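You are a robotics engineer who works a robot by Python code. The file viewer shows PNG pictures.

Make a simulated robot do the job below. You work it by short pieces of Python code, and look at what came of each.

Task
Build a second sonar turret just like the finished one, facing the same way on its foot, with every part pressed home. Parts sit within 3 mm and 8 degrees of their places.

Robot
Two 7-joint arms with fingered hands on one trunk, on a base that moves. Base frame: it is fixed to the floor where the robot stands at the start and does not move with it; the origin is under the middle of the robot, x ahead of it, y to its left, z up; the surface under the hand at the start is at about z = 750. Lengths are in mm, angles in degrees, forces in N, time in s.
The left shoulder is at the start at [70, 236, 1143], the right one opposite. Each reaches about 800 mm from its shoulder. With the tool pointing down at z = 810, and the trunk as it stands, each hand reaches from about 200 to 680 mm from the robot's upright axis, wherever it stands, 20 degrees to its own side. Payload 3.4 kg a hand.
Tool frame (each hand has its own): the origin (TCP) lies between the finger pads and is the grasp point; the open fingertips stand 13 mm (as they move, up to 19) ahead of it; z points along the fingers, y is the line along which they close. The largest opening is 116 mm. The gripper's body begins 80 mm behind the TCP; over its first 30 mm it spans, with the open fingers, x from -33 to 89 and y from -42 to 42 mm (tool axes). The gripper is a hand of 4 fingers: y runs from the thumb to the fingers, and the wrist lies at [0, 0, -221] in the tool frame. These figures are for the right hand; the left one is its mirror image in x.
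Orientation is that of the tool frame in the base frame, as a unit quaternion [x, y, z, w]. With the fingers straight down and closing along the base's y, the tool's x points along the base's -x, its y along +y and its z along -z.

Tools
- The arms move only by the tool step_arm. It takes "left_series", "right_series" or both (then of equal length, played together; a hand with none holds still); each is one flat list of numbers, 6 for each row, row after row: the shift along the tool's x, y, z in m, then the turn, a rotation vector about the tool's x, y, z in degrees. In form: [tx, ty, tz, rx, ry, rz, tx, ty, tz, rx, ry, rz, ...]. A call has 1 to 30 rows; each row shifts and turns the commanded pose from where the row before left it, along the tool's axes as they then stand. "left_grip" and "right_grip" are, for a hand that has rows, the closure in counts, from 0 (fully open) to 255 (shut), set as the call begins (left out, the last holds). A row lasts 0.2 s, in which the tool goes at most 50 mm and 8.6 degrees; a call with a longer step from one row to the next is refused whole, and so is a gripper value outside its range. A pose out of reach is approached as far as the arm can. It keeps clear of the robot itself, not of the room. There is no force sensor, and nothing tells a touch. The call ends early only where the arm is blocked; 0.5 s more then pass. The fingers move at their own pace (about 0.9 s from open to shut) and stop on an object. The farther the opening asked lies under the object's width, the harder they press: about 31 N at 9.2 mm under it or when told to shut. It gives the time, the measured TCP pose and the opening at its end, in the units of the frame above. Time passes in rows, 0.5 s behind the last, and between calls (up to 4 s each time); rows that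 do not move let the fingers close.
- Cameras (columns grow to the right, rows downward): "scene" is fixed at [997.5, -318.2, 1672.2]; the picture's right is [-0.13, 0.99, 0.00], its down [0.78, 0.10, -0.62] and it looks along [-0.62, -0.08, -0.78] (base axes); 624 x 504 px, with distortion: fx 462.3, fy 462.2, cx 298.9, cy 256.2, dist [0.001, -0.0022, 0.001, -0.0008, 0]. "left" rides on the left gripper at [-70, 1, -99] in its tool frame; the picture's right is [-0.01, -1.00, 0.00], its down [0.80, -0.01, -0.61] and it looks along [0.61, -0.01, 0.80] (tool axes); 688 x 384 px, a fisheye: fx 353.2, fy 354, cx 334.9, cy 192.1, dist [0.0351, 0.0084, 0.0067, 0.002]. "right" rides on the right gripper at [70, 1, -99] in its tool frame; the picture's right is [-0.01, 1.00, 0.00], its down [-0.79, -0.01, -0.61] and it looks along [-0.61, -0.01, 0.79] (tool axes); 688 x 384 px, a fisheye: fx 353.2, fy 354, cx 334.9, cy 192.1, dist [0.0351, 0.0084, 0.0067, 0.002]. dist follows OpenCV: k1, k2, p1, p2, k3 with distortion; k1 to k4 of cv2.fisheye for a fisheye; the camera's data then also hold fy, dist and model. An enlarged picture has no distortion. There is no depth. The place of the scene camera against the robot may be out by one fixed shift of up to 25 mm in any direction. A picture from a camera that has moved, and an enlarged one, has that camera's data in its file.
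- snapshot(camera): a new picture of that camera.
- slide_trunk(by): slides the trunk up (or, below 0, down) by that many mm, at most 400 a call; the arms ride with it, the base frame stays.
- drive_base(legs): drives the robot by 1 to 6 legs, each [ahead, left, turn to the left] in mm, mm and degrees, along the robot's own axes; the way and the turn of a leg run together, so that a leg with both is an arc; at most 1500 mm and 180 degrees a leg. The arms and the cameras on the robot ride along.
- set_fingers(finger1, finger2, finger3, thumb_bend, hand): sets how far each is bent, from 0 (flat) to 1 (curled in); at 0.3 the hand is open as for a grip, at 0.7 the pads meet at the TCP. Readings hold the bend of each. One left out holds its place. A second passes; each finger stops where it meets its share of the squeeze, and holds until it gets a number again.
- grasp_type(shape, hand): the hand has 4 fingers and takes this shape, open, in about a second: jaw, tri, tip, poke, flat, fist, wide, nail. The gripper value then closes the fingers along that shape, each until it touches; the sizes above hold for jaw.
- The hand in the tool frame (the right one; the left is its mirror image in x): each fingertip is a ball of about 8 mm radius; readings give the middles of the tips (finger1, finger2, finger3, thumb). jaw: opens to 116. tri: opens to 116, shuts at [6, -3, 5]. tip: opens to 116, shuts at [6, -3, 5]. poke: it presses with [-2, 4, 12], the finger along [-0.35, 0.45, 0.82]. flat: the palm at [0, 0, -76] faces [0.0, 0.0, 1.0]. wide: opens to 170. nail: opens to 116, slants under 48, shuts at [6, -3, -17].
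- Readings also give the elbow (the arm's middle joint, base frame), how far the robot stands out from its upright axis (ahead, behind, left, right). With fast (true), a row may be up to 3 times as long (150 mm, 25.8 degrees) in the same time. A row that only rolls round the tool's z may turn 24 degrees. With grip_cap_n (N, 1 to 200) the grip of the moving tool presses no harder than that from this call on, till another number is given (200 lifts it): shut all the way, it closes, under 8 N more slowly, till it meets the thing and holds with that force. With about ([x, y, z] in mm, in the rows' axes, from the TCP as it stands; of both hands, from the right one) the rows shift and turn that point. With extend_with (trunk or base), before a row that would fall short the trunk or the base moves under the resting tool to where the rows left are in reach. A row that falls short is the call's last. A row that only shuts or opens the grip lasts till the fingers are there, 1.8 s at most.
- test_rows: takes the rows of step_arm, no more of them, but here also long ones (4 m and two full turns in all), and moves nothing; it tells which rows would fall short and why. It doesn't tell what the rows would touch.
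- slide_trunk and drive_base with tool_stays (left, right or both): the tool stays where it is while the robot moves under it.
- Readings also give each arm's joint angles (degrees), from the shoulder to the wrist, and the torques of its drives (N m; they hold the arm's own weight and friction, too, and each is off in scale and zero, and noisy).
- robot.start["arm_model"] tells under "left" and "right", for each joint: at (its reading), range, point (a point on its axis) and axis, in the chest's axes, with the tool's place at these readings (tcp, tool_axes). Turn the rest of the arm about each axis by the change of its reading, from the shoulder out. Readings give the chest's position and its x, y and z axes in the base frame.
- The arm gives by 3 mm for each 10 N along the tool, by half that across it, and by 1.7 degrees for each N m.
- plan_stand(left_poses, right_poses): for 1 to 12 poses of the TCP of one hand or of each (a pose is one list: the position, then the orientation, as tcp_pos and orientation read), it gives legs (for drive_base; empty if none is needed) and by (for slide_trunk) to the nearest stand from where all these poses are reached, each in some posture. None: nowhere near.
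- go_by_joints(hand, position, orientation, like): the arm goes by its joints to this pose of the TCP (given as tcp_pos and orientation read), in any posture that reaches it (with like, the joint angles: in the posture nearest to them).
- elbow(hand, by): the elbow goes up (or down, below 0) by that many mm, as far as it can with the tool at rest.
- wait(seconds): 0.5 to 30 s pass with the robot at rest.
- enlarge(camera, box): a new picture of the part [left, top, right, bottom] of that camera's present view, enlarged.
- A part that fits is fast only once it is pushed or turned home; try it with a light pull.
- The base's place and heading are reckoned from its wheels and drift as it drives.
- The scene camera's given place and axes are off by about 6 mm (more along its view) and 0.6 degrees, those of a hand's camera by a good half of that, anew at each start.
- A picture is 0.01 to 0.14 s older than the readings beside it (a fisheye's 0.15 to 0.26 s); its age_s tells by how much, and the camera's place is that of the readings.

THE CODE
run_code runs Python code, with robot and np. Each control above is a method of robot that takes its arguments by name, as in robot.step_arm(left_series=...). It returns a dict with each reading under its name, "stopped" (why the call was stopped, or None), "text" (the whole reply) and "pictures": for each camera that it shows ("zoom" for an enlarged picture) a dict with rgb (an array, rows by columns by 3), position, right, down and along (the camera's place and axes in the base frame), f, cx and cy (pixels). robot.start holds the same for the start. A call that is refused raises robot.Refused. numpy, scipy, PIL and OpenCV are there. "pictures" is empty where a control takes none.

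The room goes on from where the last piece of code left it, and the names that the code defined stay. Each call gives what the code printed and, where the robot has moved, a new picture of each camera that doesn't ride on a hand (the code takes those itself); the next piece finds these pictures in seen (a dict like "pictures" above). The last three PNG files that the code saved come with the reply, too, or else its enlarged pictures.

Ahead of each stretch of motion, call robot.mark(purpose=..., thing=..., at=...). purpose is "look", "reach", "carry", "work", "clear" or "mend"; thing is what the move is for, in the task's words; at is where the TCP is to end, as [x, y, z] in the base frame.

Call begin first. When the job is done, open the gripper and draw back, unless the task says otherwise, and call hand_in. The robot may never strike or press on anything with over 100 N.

Request:
begin()

```text
The code runs in /workdir/runs/start0.
time: 0.0
left_tcp_pos: [437.6, -31.9, 1002.9]
left_orientation: [-0.001, 1.0, 0.0, -0.001]
left_opening: 116.1
left_shape: jaw
left_bend: [0.3, 0.3, 0.3, 0.3]
left_fingertips: [[-19.2, 66.0, 5.0], [18.7, 66.1, 5.2], [19.0, -65.8, 4.8], [-18.2, -66.0, 4.9]]
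left_joint angles: [88.4, 8.6, -73.8, 86.9, -92.6, 105.8, -12.4]
left_joint torques: [13.36, -0.78, 4.14, 0.55, 0.1, 0.05, 0.07]
left_elbow: [343.8, 249.0, 1144.3]
right_tcp_pos: [360.4, -405.9, 1037.5]
right_orientation: [0.0, 1.0, 0.0, 0.0]
right_opening: 116.0
right_shape: jaw
right_bend: [0.3, 0.3, 0.3, 0.3]
right_fingertips: [[19.8, 66.2, 5.0], [-18.9, 65.8, 5.4], [-18.9, -65.5, 5.1], [18.6, -65.6, 4.4]]
right_joint angles: [18.4, 112.0, -8.1, 116.6, -66.3, 90.4, 111.6]
right_joint torques: [4.43, 8.55, 5.43, -2.14, 0.08, 0.1, -0.08]
right_elbow: [62.5, -491.1, 1246.6]
trunk travel left (down, up): [-650.0, 290.0]
robot x, y, heading: [1.1, 1.1, 0.1]
stands out: [533.0, 263.0, 312.0, 565.0]
chest position: [3.0, -3.2, 1143.6]
chest axes: [[1.0, 0.0, -0.0023], [0.0, 1.0, 0.0016], [0.0023, -0.0016, 1.0]]
at 0 s; pictures: scene
```

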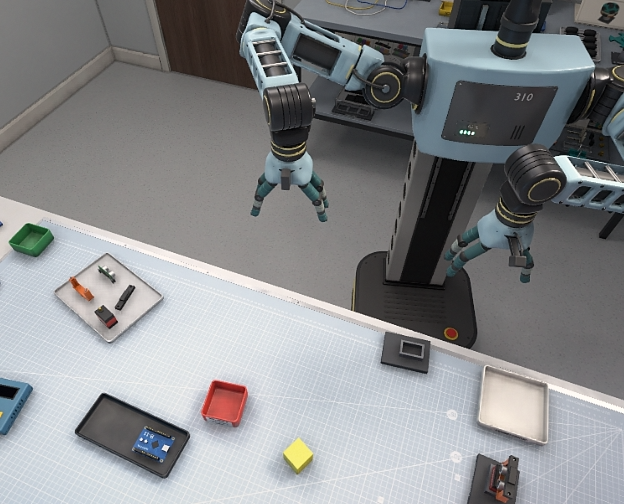

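```python
from PIL import Image
import cv2, json
print(robot.start.keys())
print({k:v for k,v in robot.start['pictures']['scene'].items() if k!='rgb'})
def save(p,name):
    Image.fromarray(p['rgb']).save(name)
Z={}
for n,b in [('tray',[50,245,170,345]),('foot',[365,315,445,385]),('model',[455,435,539,504])]:
    r=robot.enlarge(camera='scene',box=b)
    Z[n]=r['pictures']['zoom']
    print(r['text'])
    print({k:v for k,v in Z[n].items() if k!='rgb'},Z[n]['rgb'].shape)
    save(Z[n],n+'.png')
```

```text
dict_keys(['stopped', 'text', 'time', 'left_tcp_pos', 'left_orientation', 'left_opening', 'left_shape', 'left_bend', 'left_fingertips', 'left_joint angles', 'left_joint torques', 'left_elbow', 'right_tcp_pos', 'right_orientation', 'right_opening', 'right_shape', 'right_bend', 'right_fingertips', 'right_joint angles', 'right_joint torques', 'right_elbow', 'trunk travel left (down, up)', 'robot x, y, heading', 'stands out', 'chest position', 'chest axes', 'pictures', 'arm_model'])
{'position': array([ 997.5, -318.2, 1672.2]), 'right': array([-0.1334,  0.9911,  0.    ]), 'down': array([ 0.7761,  0.1045, -0.6219]), 'along': array([-0.6164, -0.083 , -0.7831]), 'f': 462.3, 'cx': 298.9, 'cy': 256.2, 'fy': 462.2, 'dist': array([ 0.001 , -0.0022,  0.001 , -0.0008,  0.    ]), 'model': 'radial', 'age_s': 0.09}
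5.03 times; it has an f, cx and cy of its own
{'position': array([ 997.5, -318.2, 1672.2]), 'right': array([-0.1334,  0.9911,  0.    ]), 'down': array([ 0.7761,  0.1045, -0.6219]), 'along': array([-0.6164, -0.083 , -0.7831]), 'f': 2324.6, 'cx': 1260.6, 'cy': 56.8, 'age_s': 0.09} (503, 624, 3)
7.18 times; it has an f, cx and cy of its own
{'position': array([ 997.5, -318.2, 1672.2]), 'right': array([-0.1334,  0.9911,  0.    ]), 'down': array([ 0.7761,  0.1045, -0.6219]), 'along': array([-0.6164, -0.083 , -0.7831]), 'f': 3320.2, 'cx': -450.4, 'cy': -421.9, 'age_s': 0.09} (503, 624, 3)
7.30 times; it has an f, cx and cy of its own
{'position': array([ 997.5, -318.2, 1672.2]), 'right': array([-0.1334,  0.9911,  0.    ]), 'down': array([ 0.7761,  0.1045, -0.6219]), 'along': array([-0.6164, -0.083 , -0.7831]), 'f': 3372.6, 'cx': -1134.2, 'cy': -1303.2, 'age_s': 0.09} (503, 624, 3)
at 0 s; pictures: tray.png, foot.png, model.png
```

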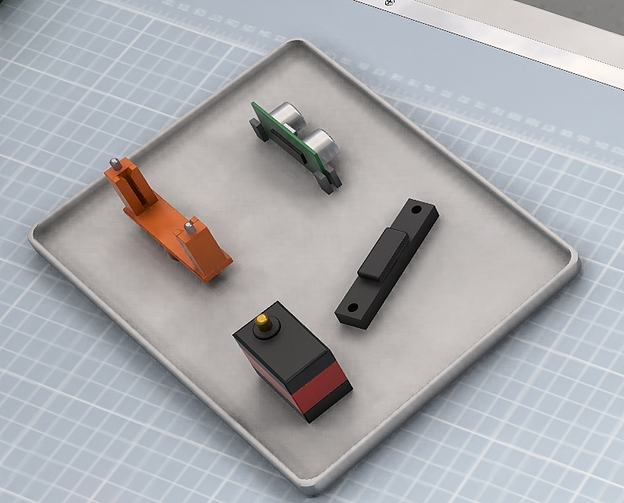

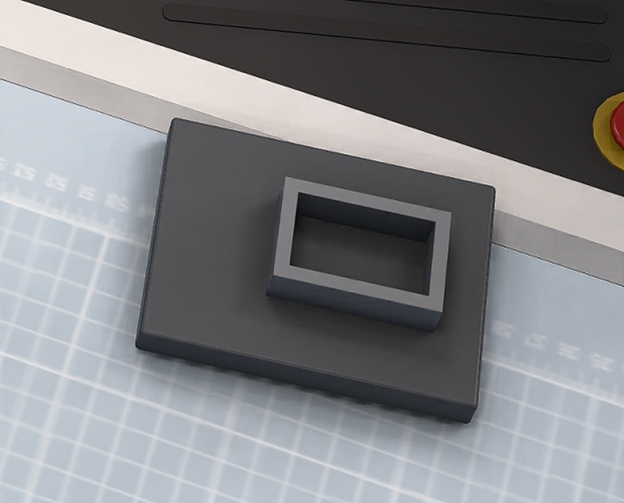

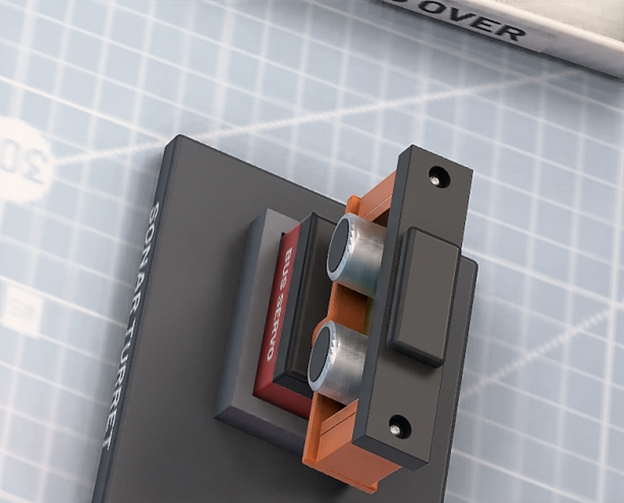

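```python
S={}
for c in ['left','right','scene']:
    r=robot.snapshot(camera=c)
    S[c]=r['pictures'][c]
    print({k:v for k,v in S[c].items() if k!='rgb'})
    im=Image.fromarray(S[c]['rgb']); im=im.resize((im.width*2,im.height*2),Image.LANCZOS); im.save(c+'0.png')
print(json.dumps(robot.start['arm_model'],default=lambda a:np.round(a,3).tolist()))
```

```text
{'position': array([ 507.6,  -32.5, 1102. ]), 'right': array([ 0.0089, -1.    , -0.0019]), 'down': array([-0.794 , -0.0082,  0.6079]), 'along': array([-0.6078, -0.004 , -0.7941]), 'f': 353.2, 'cx': 334.9, 'cy': 192.1, 'fy': 354.0, 'dist': array([0.0351, 0.0084, 0.0067, 0.002 ]), 'model': 'fisheye', 'age_s': 0.207}
{'position': array([ 291.8, -405.2, 1135.6]), 'right': array([ 9.9e-03,  1.0e+00, -7.0e-04]), 'down': array([ 0.7958, -0.0075,  0.6054]), 'along': array([ 0.6054, -0.0066, -0.7959]), 'f': 353.2, 'cx': 334.9, 'cy': 192.1, 'fy': 354.0, 'dist': array([0.0351, 0.0084, 0.0067, 0.002 ]), 'model': 'fisheye', 'age_s': 0.241}
{'position': array([ 997.5, -318.2, 1672.2]), 'right': array([-0.1334,  0.9911,  0.    ]), 'down': array([ 0.7761,  0.1045, -0.6219]), 'along': array([-0.6164, -0.083 , -0.7831]), 'f': 462.3, 'cx': 298.9, 'cy': 256.2, 'fy': 462.2, 'dist': array([ 0.001 , -0.0022,  0.001 , -0.0008,  0.    ]), 'model': 'radial', 'age_s': 0.09}
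{"left": {"at": [88.42, 8.63, -73.83, 86.87, -92.59, 105.76, -12.36], "range": [[-66.0, 170.0], [-23.0, 147.0], [-147.0, 147.0], [2.0, 144.0], [-164.0, 164.0], [-115.0, 115.0], [-172.0, 172.0]], "point": [[67.4, 171.0, 0.0], [67.4, 237.9, -0.1], [148.5, 250.2, -2.2], [342.0, 251.7, 0.9], [390.0, 166.3, 26.4], [432.3, -27.6, 83.0], [432.5, -27.7, 28.0]], "axis": [[0.0, -1.0, 0.0016], [0.0254, 0.0016, 0.9997], [-0.9883, -0.1501, 0.0253], [0.0174, -0.2768, -0.9608], [-0.205, 0.9395, -0.2744], [0.9768, 0.214, 0.003], [-0.0036, 0.0022, 1.0]], "slides": [false, false, false, false, false, false, false], "tcp": [433.1, -28.1, -138.4], "tool_axes": [[-1.0, -0.0001, -0.0036], [-0.0001, 1.0, -0.0022], [0.0036, -0.0022, -1.0]]}, "right": {"at": [18.37, 112.03, -8.14, 116.55, -66.35, 90.44, 111.56], "range": [[-66.0, 170.0], [-23.0, 147.0], [-147.0, 147.0], [2.0, 144.0], [-164.0, 164.0], [-115.0, 115.0], [-172.0, 172.0]], "point": [[67.4, -167.4, 0.5], [67.4, -234.3, 0.6], [57.6, -310.3, 29.9], [62.9, -489.2, 103.7], [162.8, -478.0, 116.3], [354.8, -402.3, 118.4], [354.9, -402.4, 63.4]], "axis": [[0.0, -1.0, 0.0016], [-0.9483, -0.0005, -0.3173], [-0.119, -0.9264, 0.3572], [-0.1569, 0.3727, 0.9146], [0.9302, 0.3669, 0.01], [-0.3669, 0.9303, -0.0034], [0.0034, -0.0023, -1.0]], "slides": [false, false, false, false, false, false, false], "tcp": [355.5, -402.8, -103.0], "tool_axes": [[-1.0, 0.0006, -0.0034], [0.0006, 1.0, -0.0023], [0.0034, -0.0023, -1.0]]}}
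at 0 s; pictures: left0.png, right0.png, scene0.png
```

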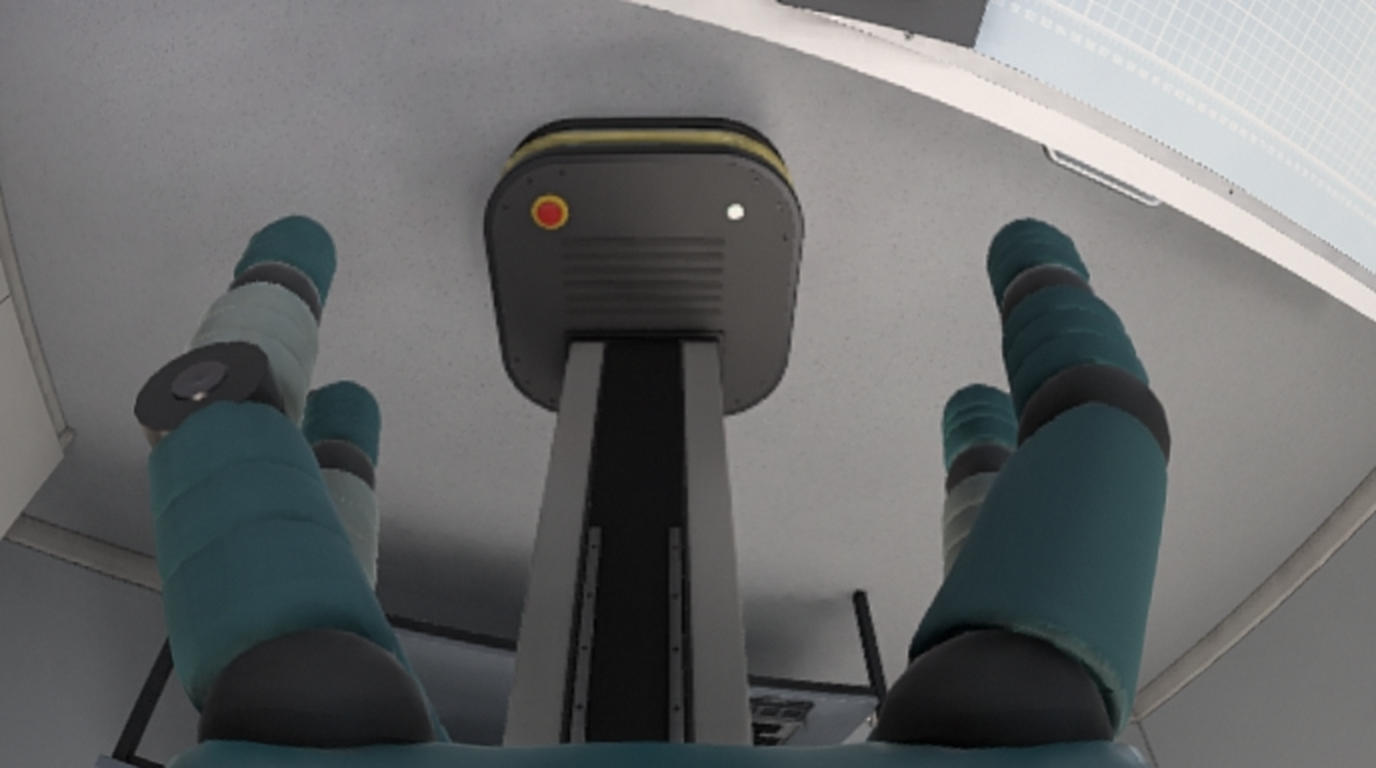

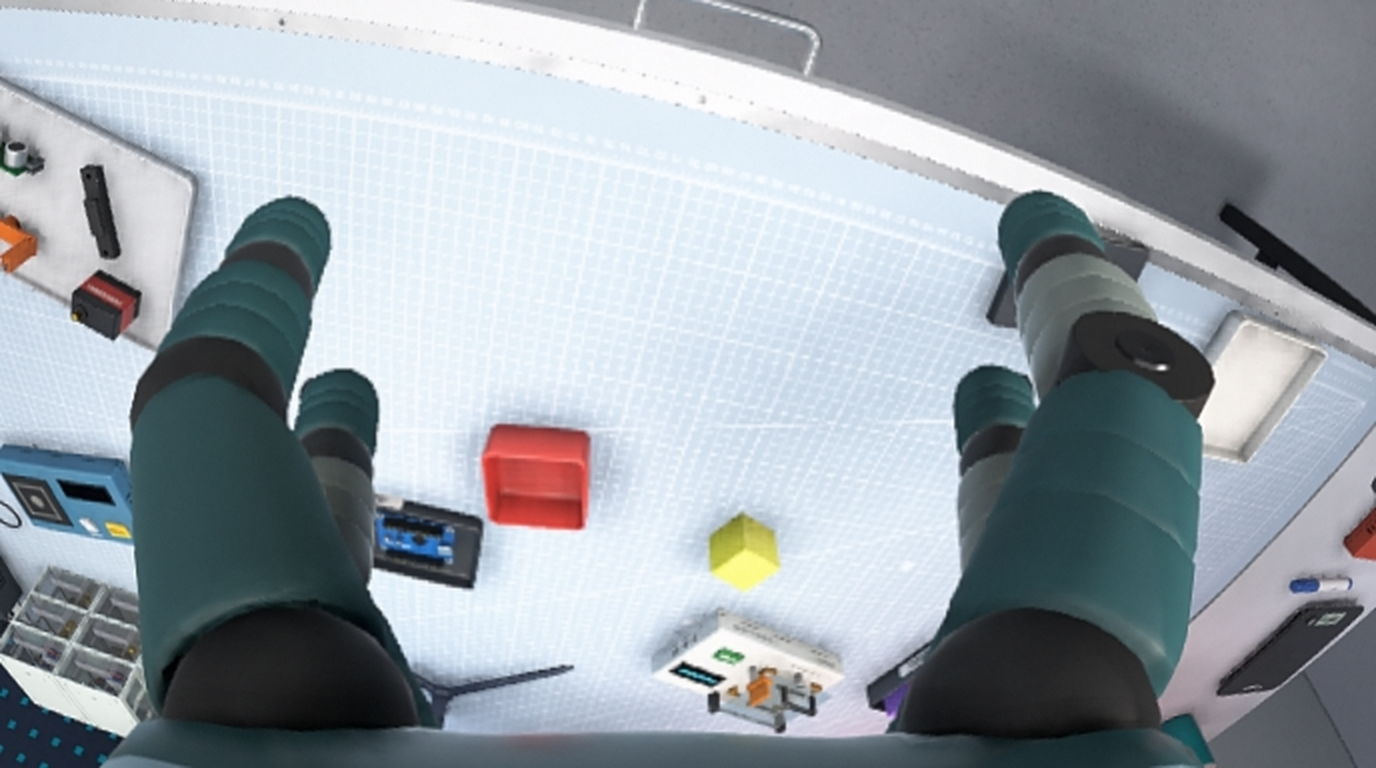

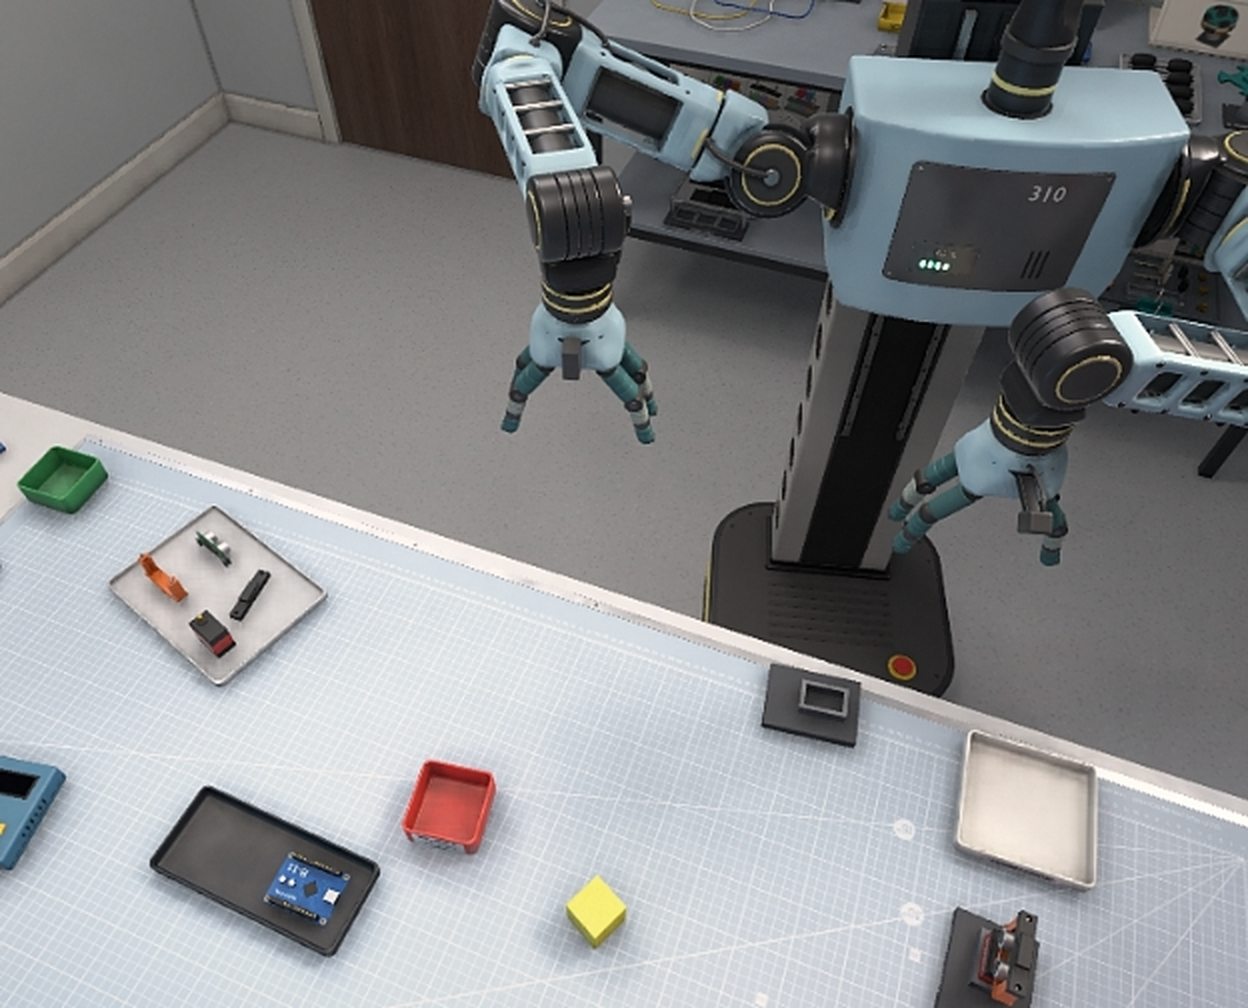

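```python
def ray(p,u,v):
    x=(u-p['cx'])/p['f']; y=(v-p['cy'])/p.get('fy',p['f'])
    m=p.get('model')
    if m=='fisheye':
        pt=cv2.fisheye.undistortPoints(np.array([[[u,v]]],float),np.array([[p['f'],0,p['cx']],[0,p['fy'],p['cy']],[0,0,1]]),np.array(p['dist'],float))
        x,y=pt[0,0]
    elif m=='radial':
        pt=cv2.undistortPoints(np.array([[[u,v]]],float),np.array([[p['f'],0,p['cx']],[0,p['fy'],p['cy']],[0,0,1]]),np.array(p['dist'],float))
        x,y=pt[0,0]
    d=x*np.array(p['right'])+y*np.array(p['down'])+np.array(p['along'])
    return np.array(p['position'],float),d/np.linalg.norm(d)
def onz(p,u,v,z):
    o,d=ray(p,u,v); return o+d*(z-o[2])/d[2]
def proj(p,X):
    X=np.atleast_2d(np.array(X,float))-np.array(p['position'])
    c=np.stack([X@np.array(p['right']),X@np.array(p['down']),X@np.array(p['along'])],1)
    m=p.get('model')
    K=np.array([[p['f'],0,p['cx']],[0,p.get('fy',p['f']),p['cy']],[0,0,1]])
    if m=='fisheye':
        return cv2.fisheye.projectPoints(c[None],np.zeros(3),np.zeros(3),K,np.array(p['dist'],float))[0][0]
    if m=='radial':
        return cv2.projectPoints(c,np.zeros(3),np.zeros(3),K,np.array(p['dist'],float))[0][:,0]
    return np.stack([K[0,0]*c[:,0]/c[:,2]+K[0,2],K[1,1]*c[:,1]/c[:,2]+K[1,2]],1)
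def tri(obs):
    A=np.zeros((3,3));b=np.zeros(3);R=[]
    for p,u,v in obs:
        o,d=ray(p,u,v);M=np.eye(3)-np.outer(d,d);A+=M;b+=M@o;R.append((o,M))
    X=np.linalg.solve(A,b)
    return X,[round(float(np.linalg.norm(M@(X-o))),2) for o,M in R]
np.set_printoptions(precision=2,suppress=True,linewidth=150)
sc=S['scene']
for n,(u,v) in dict(tray=(109,297),foot=(406,352),model=(497,480),tray2=(514,404),edge1=(0,197),edge2=(624,406),red=(225,403)).items():
    print(n,onz(sc,u,v,750))
def zoom(cam,box,name=None,scale=1):
    r=robot.enlarge(camera=cam,box=[int(b) for b in box]); p=r['pictures']['zoom']
    if name:
        im=Image.fromarray(p['rgb'])
        if scale!=1: im=im.resize((int(im.width*scale),int(im.height*scale)),Image.LANCZOS)
        im.save(name+'.png')
    return p
Z['a']=zoom('scene',[62,256,134,314],'a',2)
Z['b']=zoom('scene',[82,278,150,334],'b',2)
Z['c']=zoom('right',[0,55,90,180],'c',2)
```

```text
tray [ 454.46 -846.97  750.  ]
foot [ 505.47 -148.    750.  ]
model [743.75  15.7  750.  ]
tray2 [593.06  68.6  750.  ]
edge1 [  171.44 -1283.84   750.  ]
edge2 [567.42 289.53 750.  ]
red [ 669.25 -513.89  750.  ]
at 0 s; pictures: a.png, b.png, c.png
```

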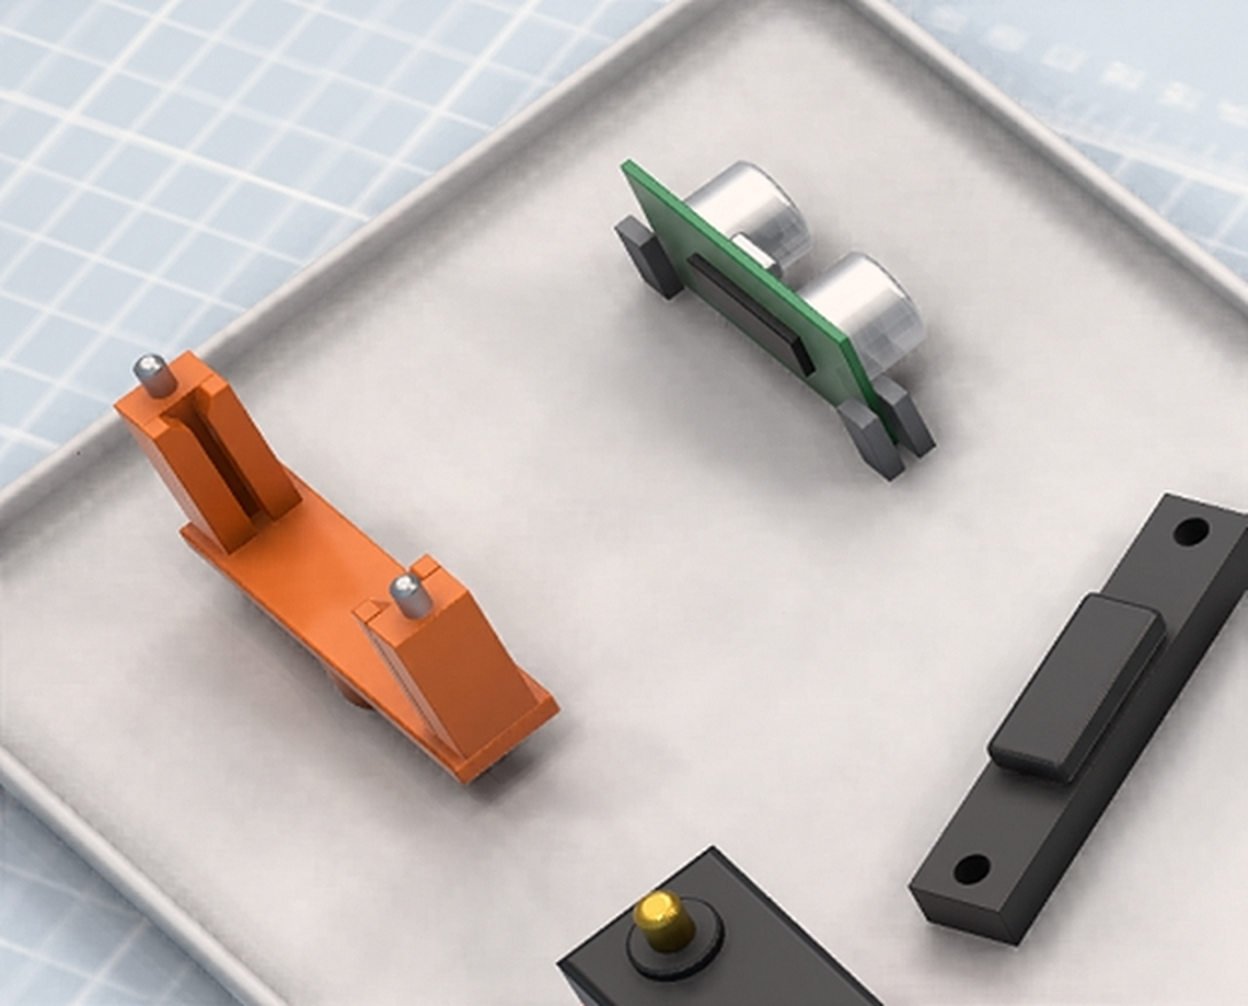

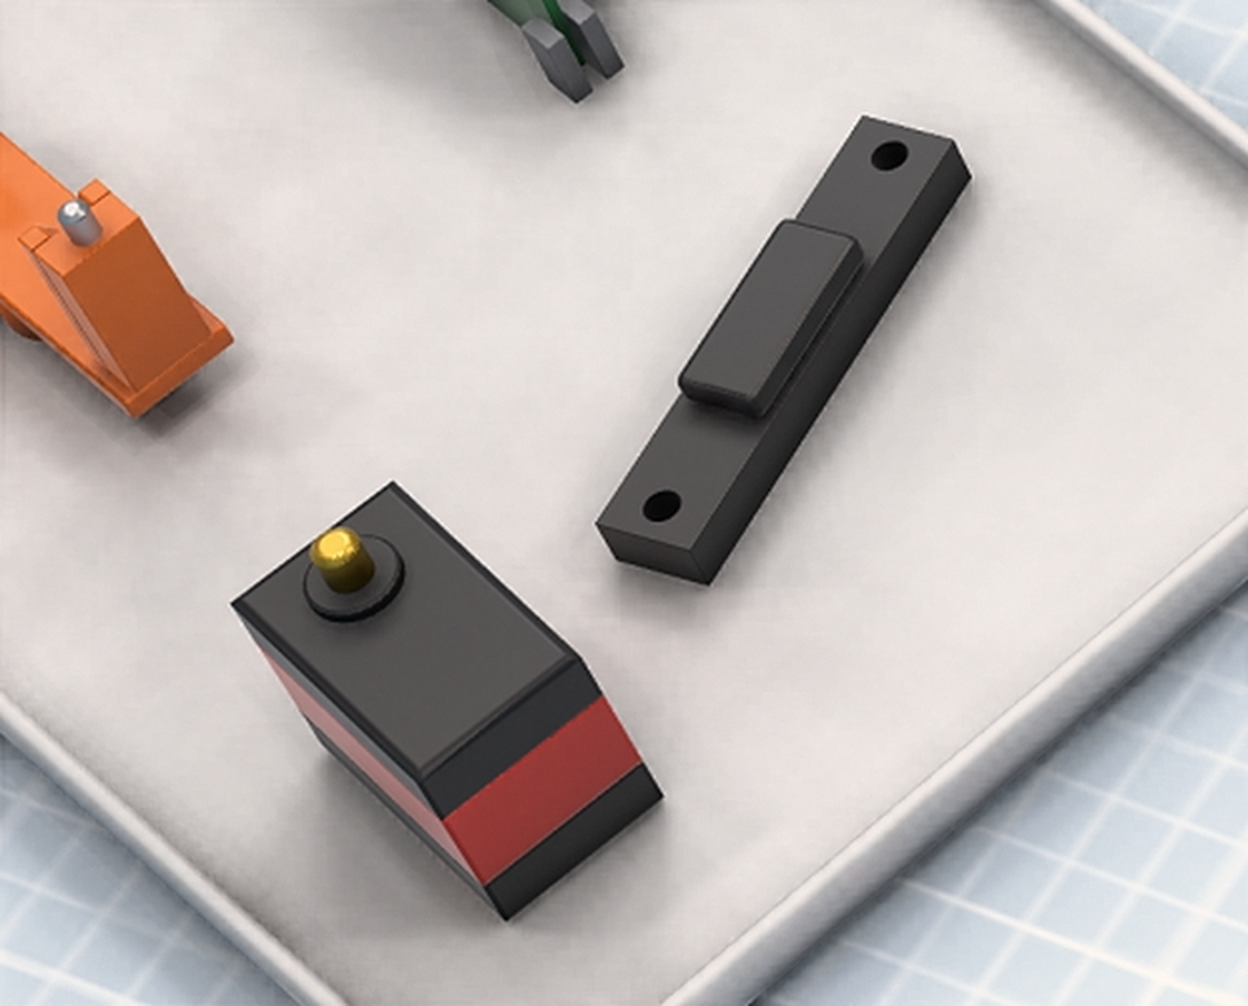

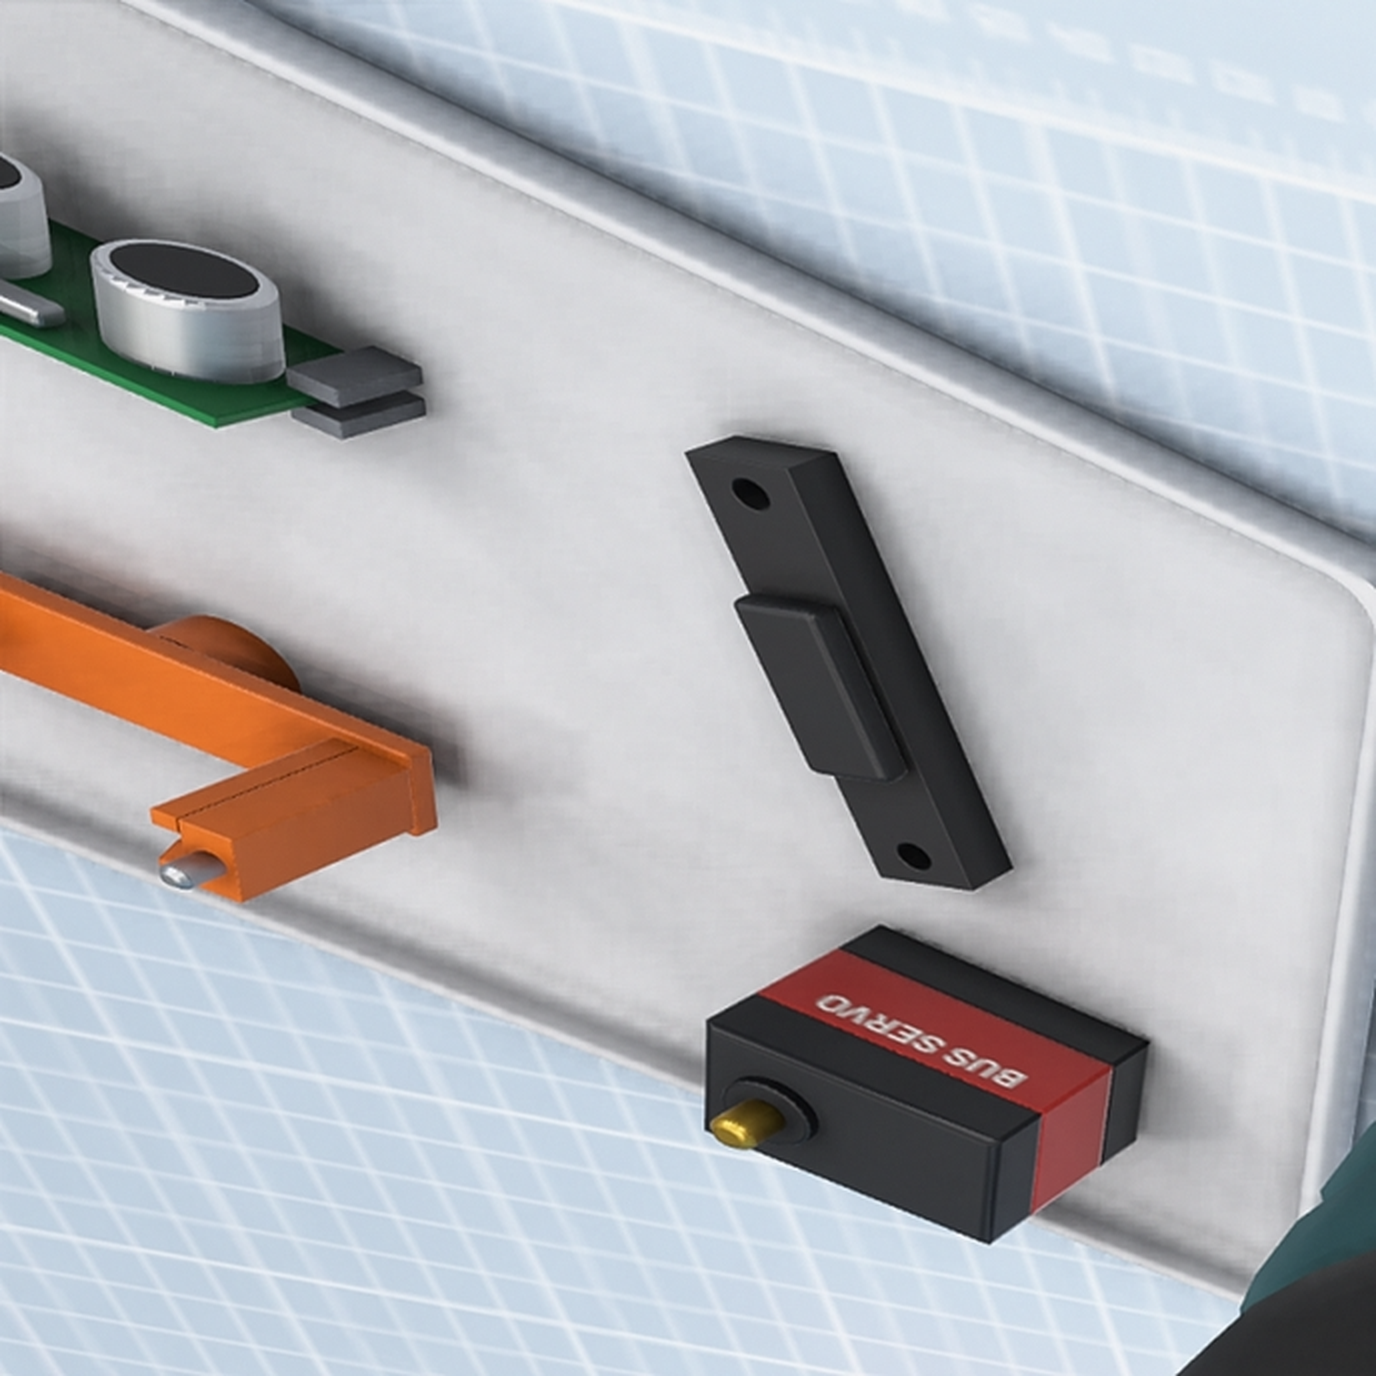

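```python
Z['m']=zoom('scene',[460,444,534,504],'m',2)
Z['f']=zoom('scene',[372,324,440,380],'f',2)
Z['fl']=zoom('left',[380,0,510,50],'fl',2)
```

```text
at 0 s; pictures: m.png, f.png, fl.png
```

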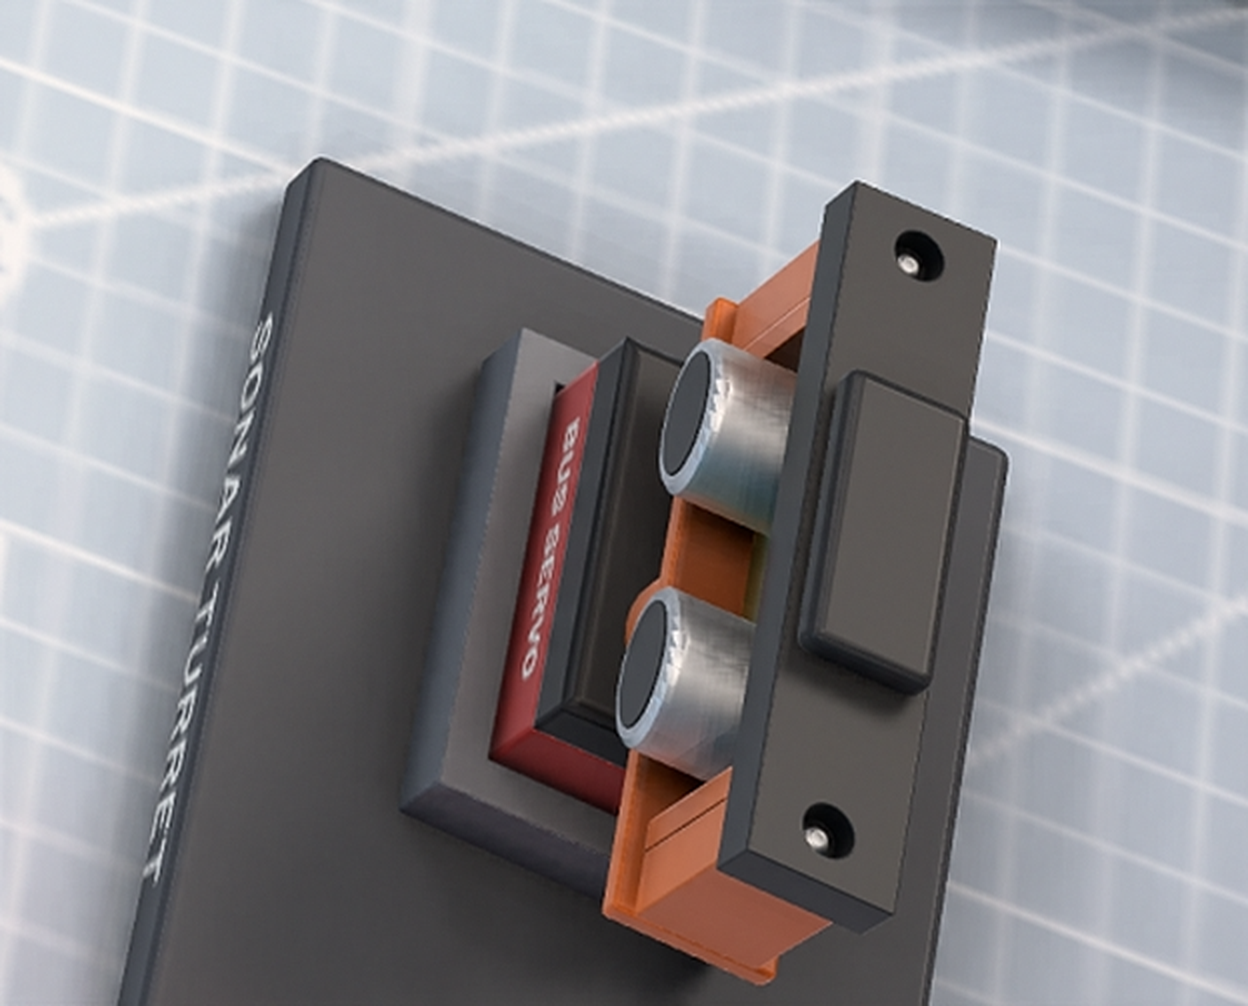

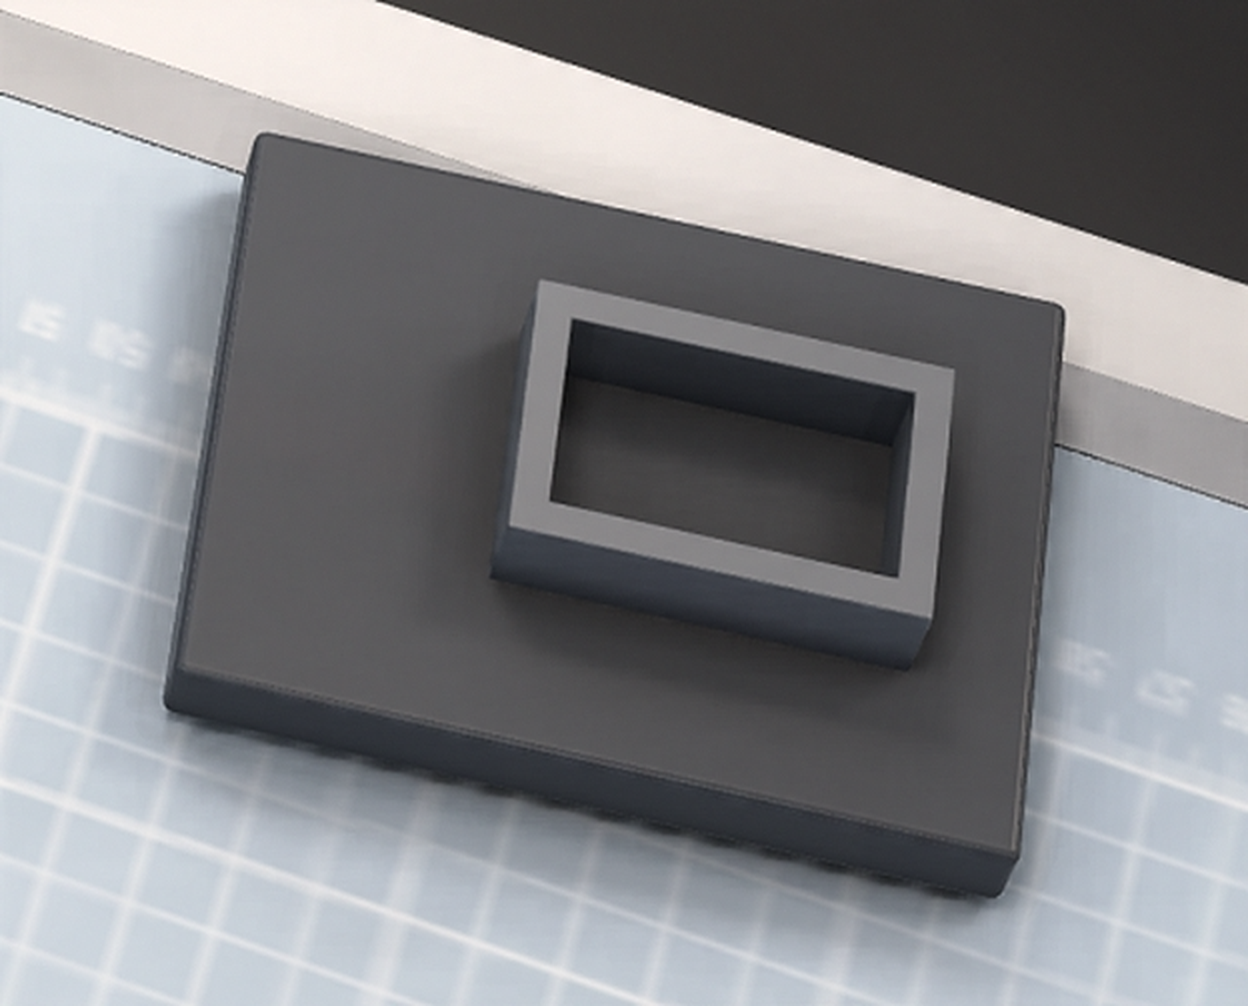

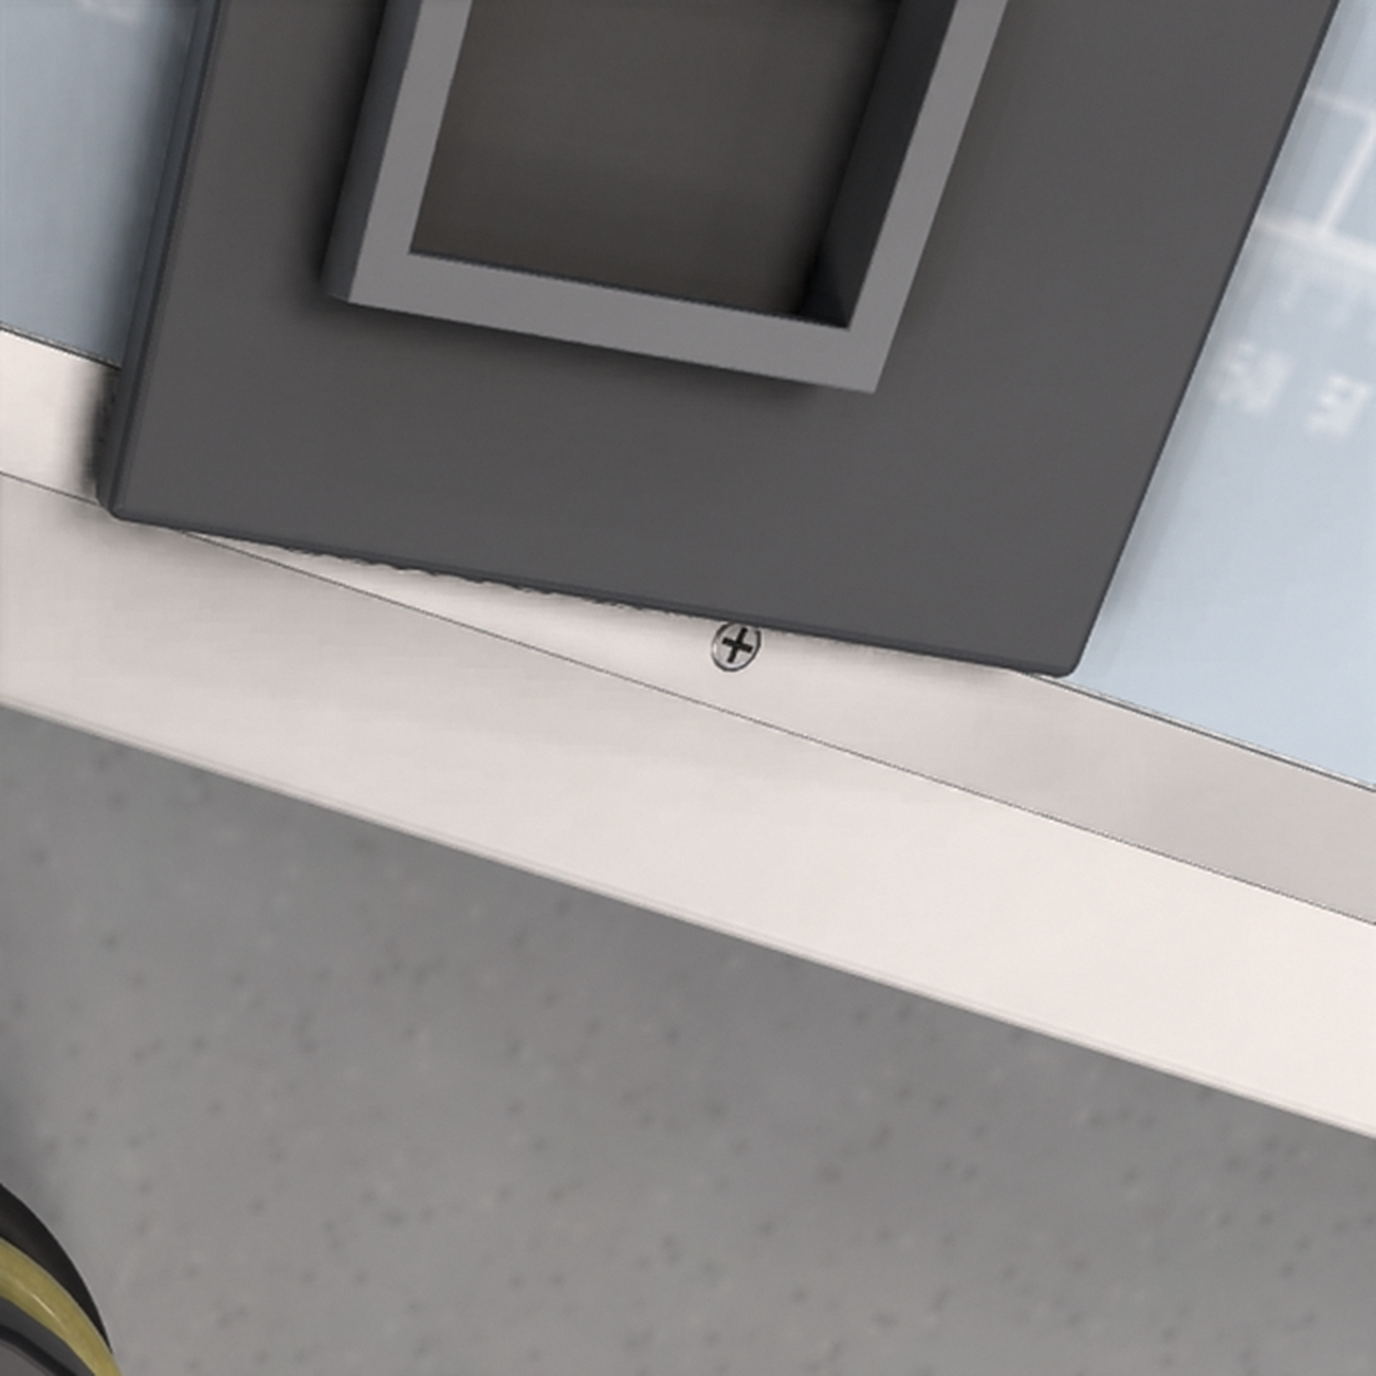

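```python
Z['fr']=zoom('right',[480,95,590,185],'fr',2)
print(proj(S['right'],[[744,16,760],[505,-148,760]]))
Z['t2']=zoom('scene',[468,355,564,455],'t2',1.5)
```

```text
[[562.97 261.5 ]
 [529.43 147.29]]
at 0 s; pictures: fr.png, t2.png
```

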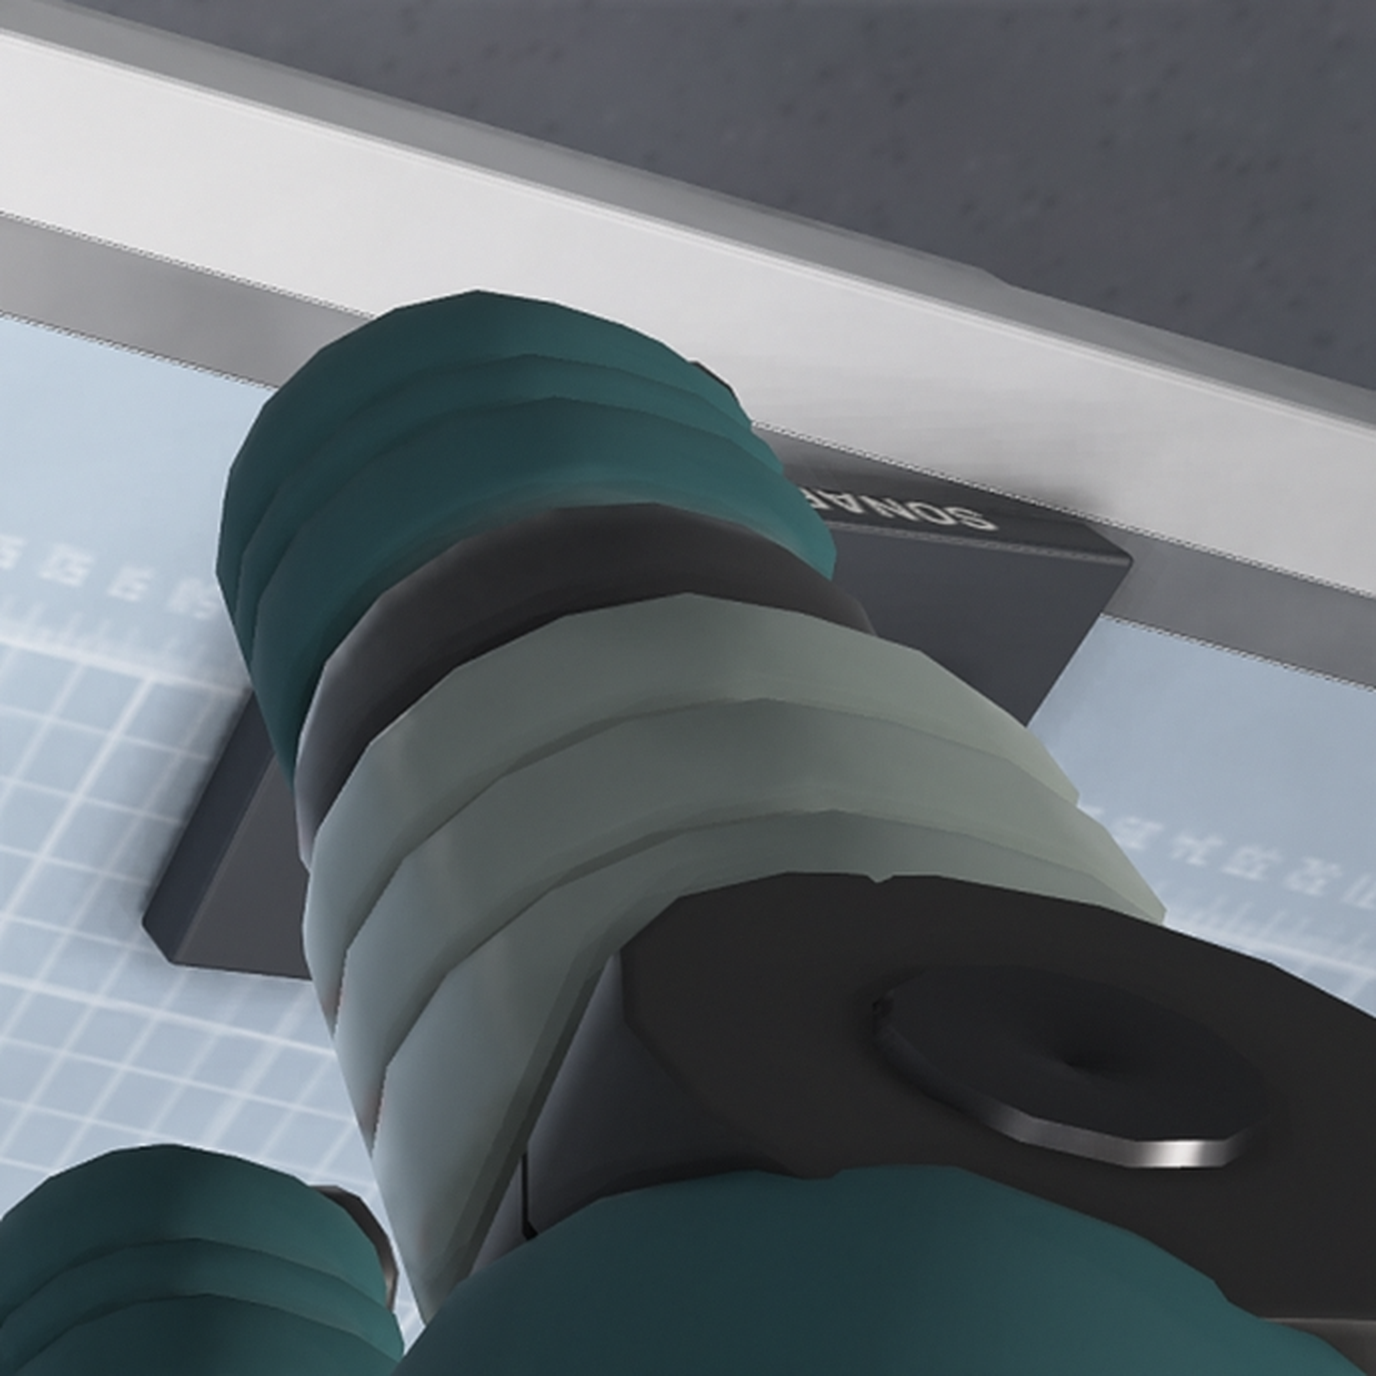

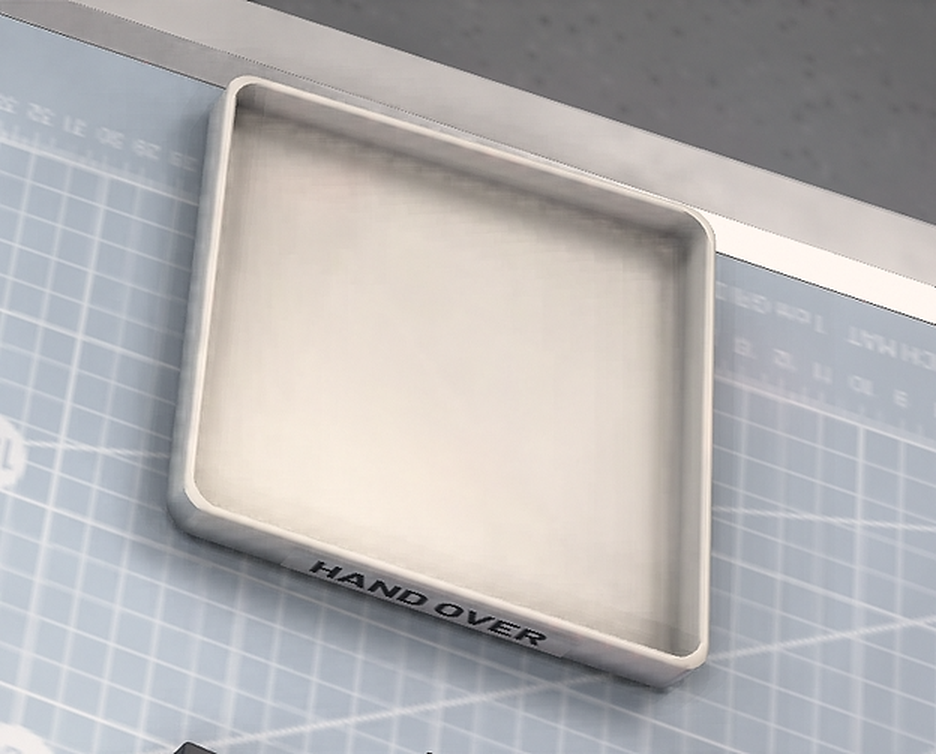

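```python
def h(u,v,s=2): return ((u+.5)/s-.5,(v+.5)/s-.5)
def P(k,u,v,z,s=2): return onz(Z[k],*h(u,v,s),z)
def vert(k,top,bot,zb,s=2):
    B=P(k,*bot,zb,s); o,d=ray(Z[k],*h(*top,s))
    t=((B[:2]-o[:2])@d[:2])/(d[:2]@d[:2]); return (o+t*d), B
print('foot plate',vert('f',(1020,853),(998,897),750),vert('f',(180,668),(165,708),750))
zp=760
print('sock',vert('f',(931,618),(909,668),zp),vert('f',(509,525),(491,577),zp))
def quad(k,pts,z):
    Q=np.array([P(k,*p,z) for p in pts]); 
    e=np.roll(Q,-1,0)-Q
    print(k,'c',Q.mean(0),'len',np.linalg.norm(e,axis=1),'ang',np.degrees(np.arctan2(e[:,1],e[:,0])))
    return Q
quad('f',[(262,133),(1065,305),(1020,853),(180,668)],760)
quad('f',[(540,280),(954,370),(931,618),(509,525)],772)
quad('f',[(571,319),(914,393),(897,577),(550,500)],772)
# triangulate scene / right
for n,a,b in [('bar hole1',('b',889,155),('c',751,493)),('bar hole2',('b',662,505),('c',913,856)),('servo c1',('b',393,481),('c',706,1020)),('servo c2',('b',584,657),('c',1003,1142)),('servo c3',('b',423,778),('c',990,1243)),('servo bot',('b',663,796),('c',1149,1041)),('pcb top',('a',848,337),('c',217,417)),('pin',('a',405,582),('c',172,877))]:
    print(n,tri([(Z[a[0]],*h(*a[1:])),(Z[b[0]],*h(*b[1:]))]))
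print(robot.start['right_tcp_pos'],robot.start['right_orientation'])
```

```text
foot plate (array([ 550.97, -104.81,  762.09]), array([ 551.  , -104.76,  750.  ])) (array([ 540.  , -202.41,  760.99]), array([ 539.93, -202.67,  750.  ]))
sock (array([ 527.89, -116.61,  773.07]), array([ 527.95, -116.47,  760.  ])) (array([ 522.64, -165.82,  773.46]), array([ 522.69, -165.68,  760.  ]))
f c [ 508.01 -149.14  760.  ] len [98.4  73.69 98.52 74.12] ang [ 83.67  -6.41 -96.09 173.49]
f c [ 508.   -139.09  772.  ] len [49.55 33.37 49.51 33.46] ang [ 83.56  -6.5  -96.34 173.57]
f c [ 507.95 -139.13  772.  ] len [40.94 24.78 40.83 24.65] ang [ 83.71  -6.33 -96.47 173.94]
bar hole1 (array([ 406.94, -817.59,  735.56]), [3.5, 3.5])
bar hole2 (array([ 466.81, -826.  ,  738.6 ]), [3.78, 3.78])
servo c1 (array([ 483.21, -847.16,  766.84]), [4.54, 4.54])
servo c2 (array([ 506.39, -811.57,  767.78]), [3.76, 3.76])
servo c3 (array([ 526.28, -824.58,  768.8 ]), [4.02, 4.02])
servo bot (array([ 506.14, -812.46,  732.03]), [3.42, 3.42])
pcb top (array([ 390.75, -869.97,  752.85]), [4.77, 4.77])
pin (array([ 452.88, -900.42,  776.62]), [5.62, 5.62])
[360.4, -405.9, 1037.5] [0.0, 1.0, 0.0, 0.0]
at 0 s; pictures: none, as the robot has not moved
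```

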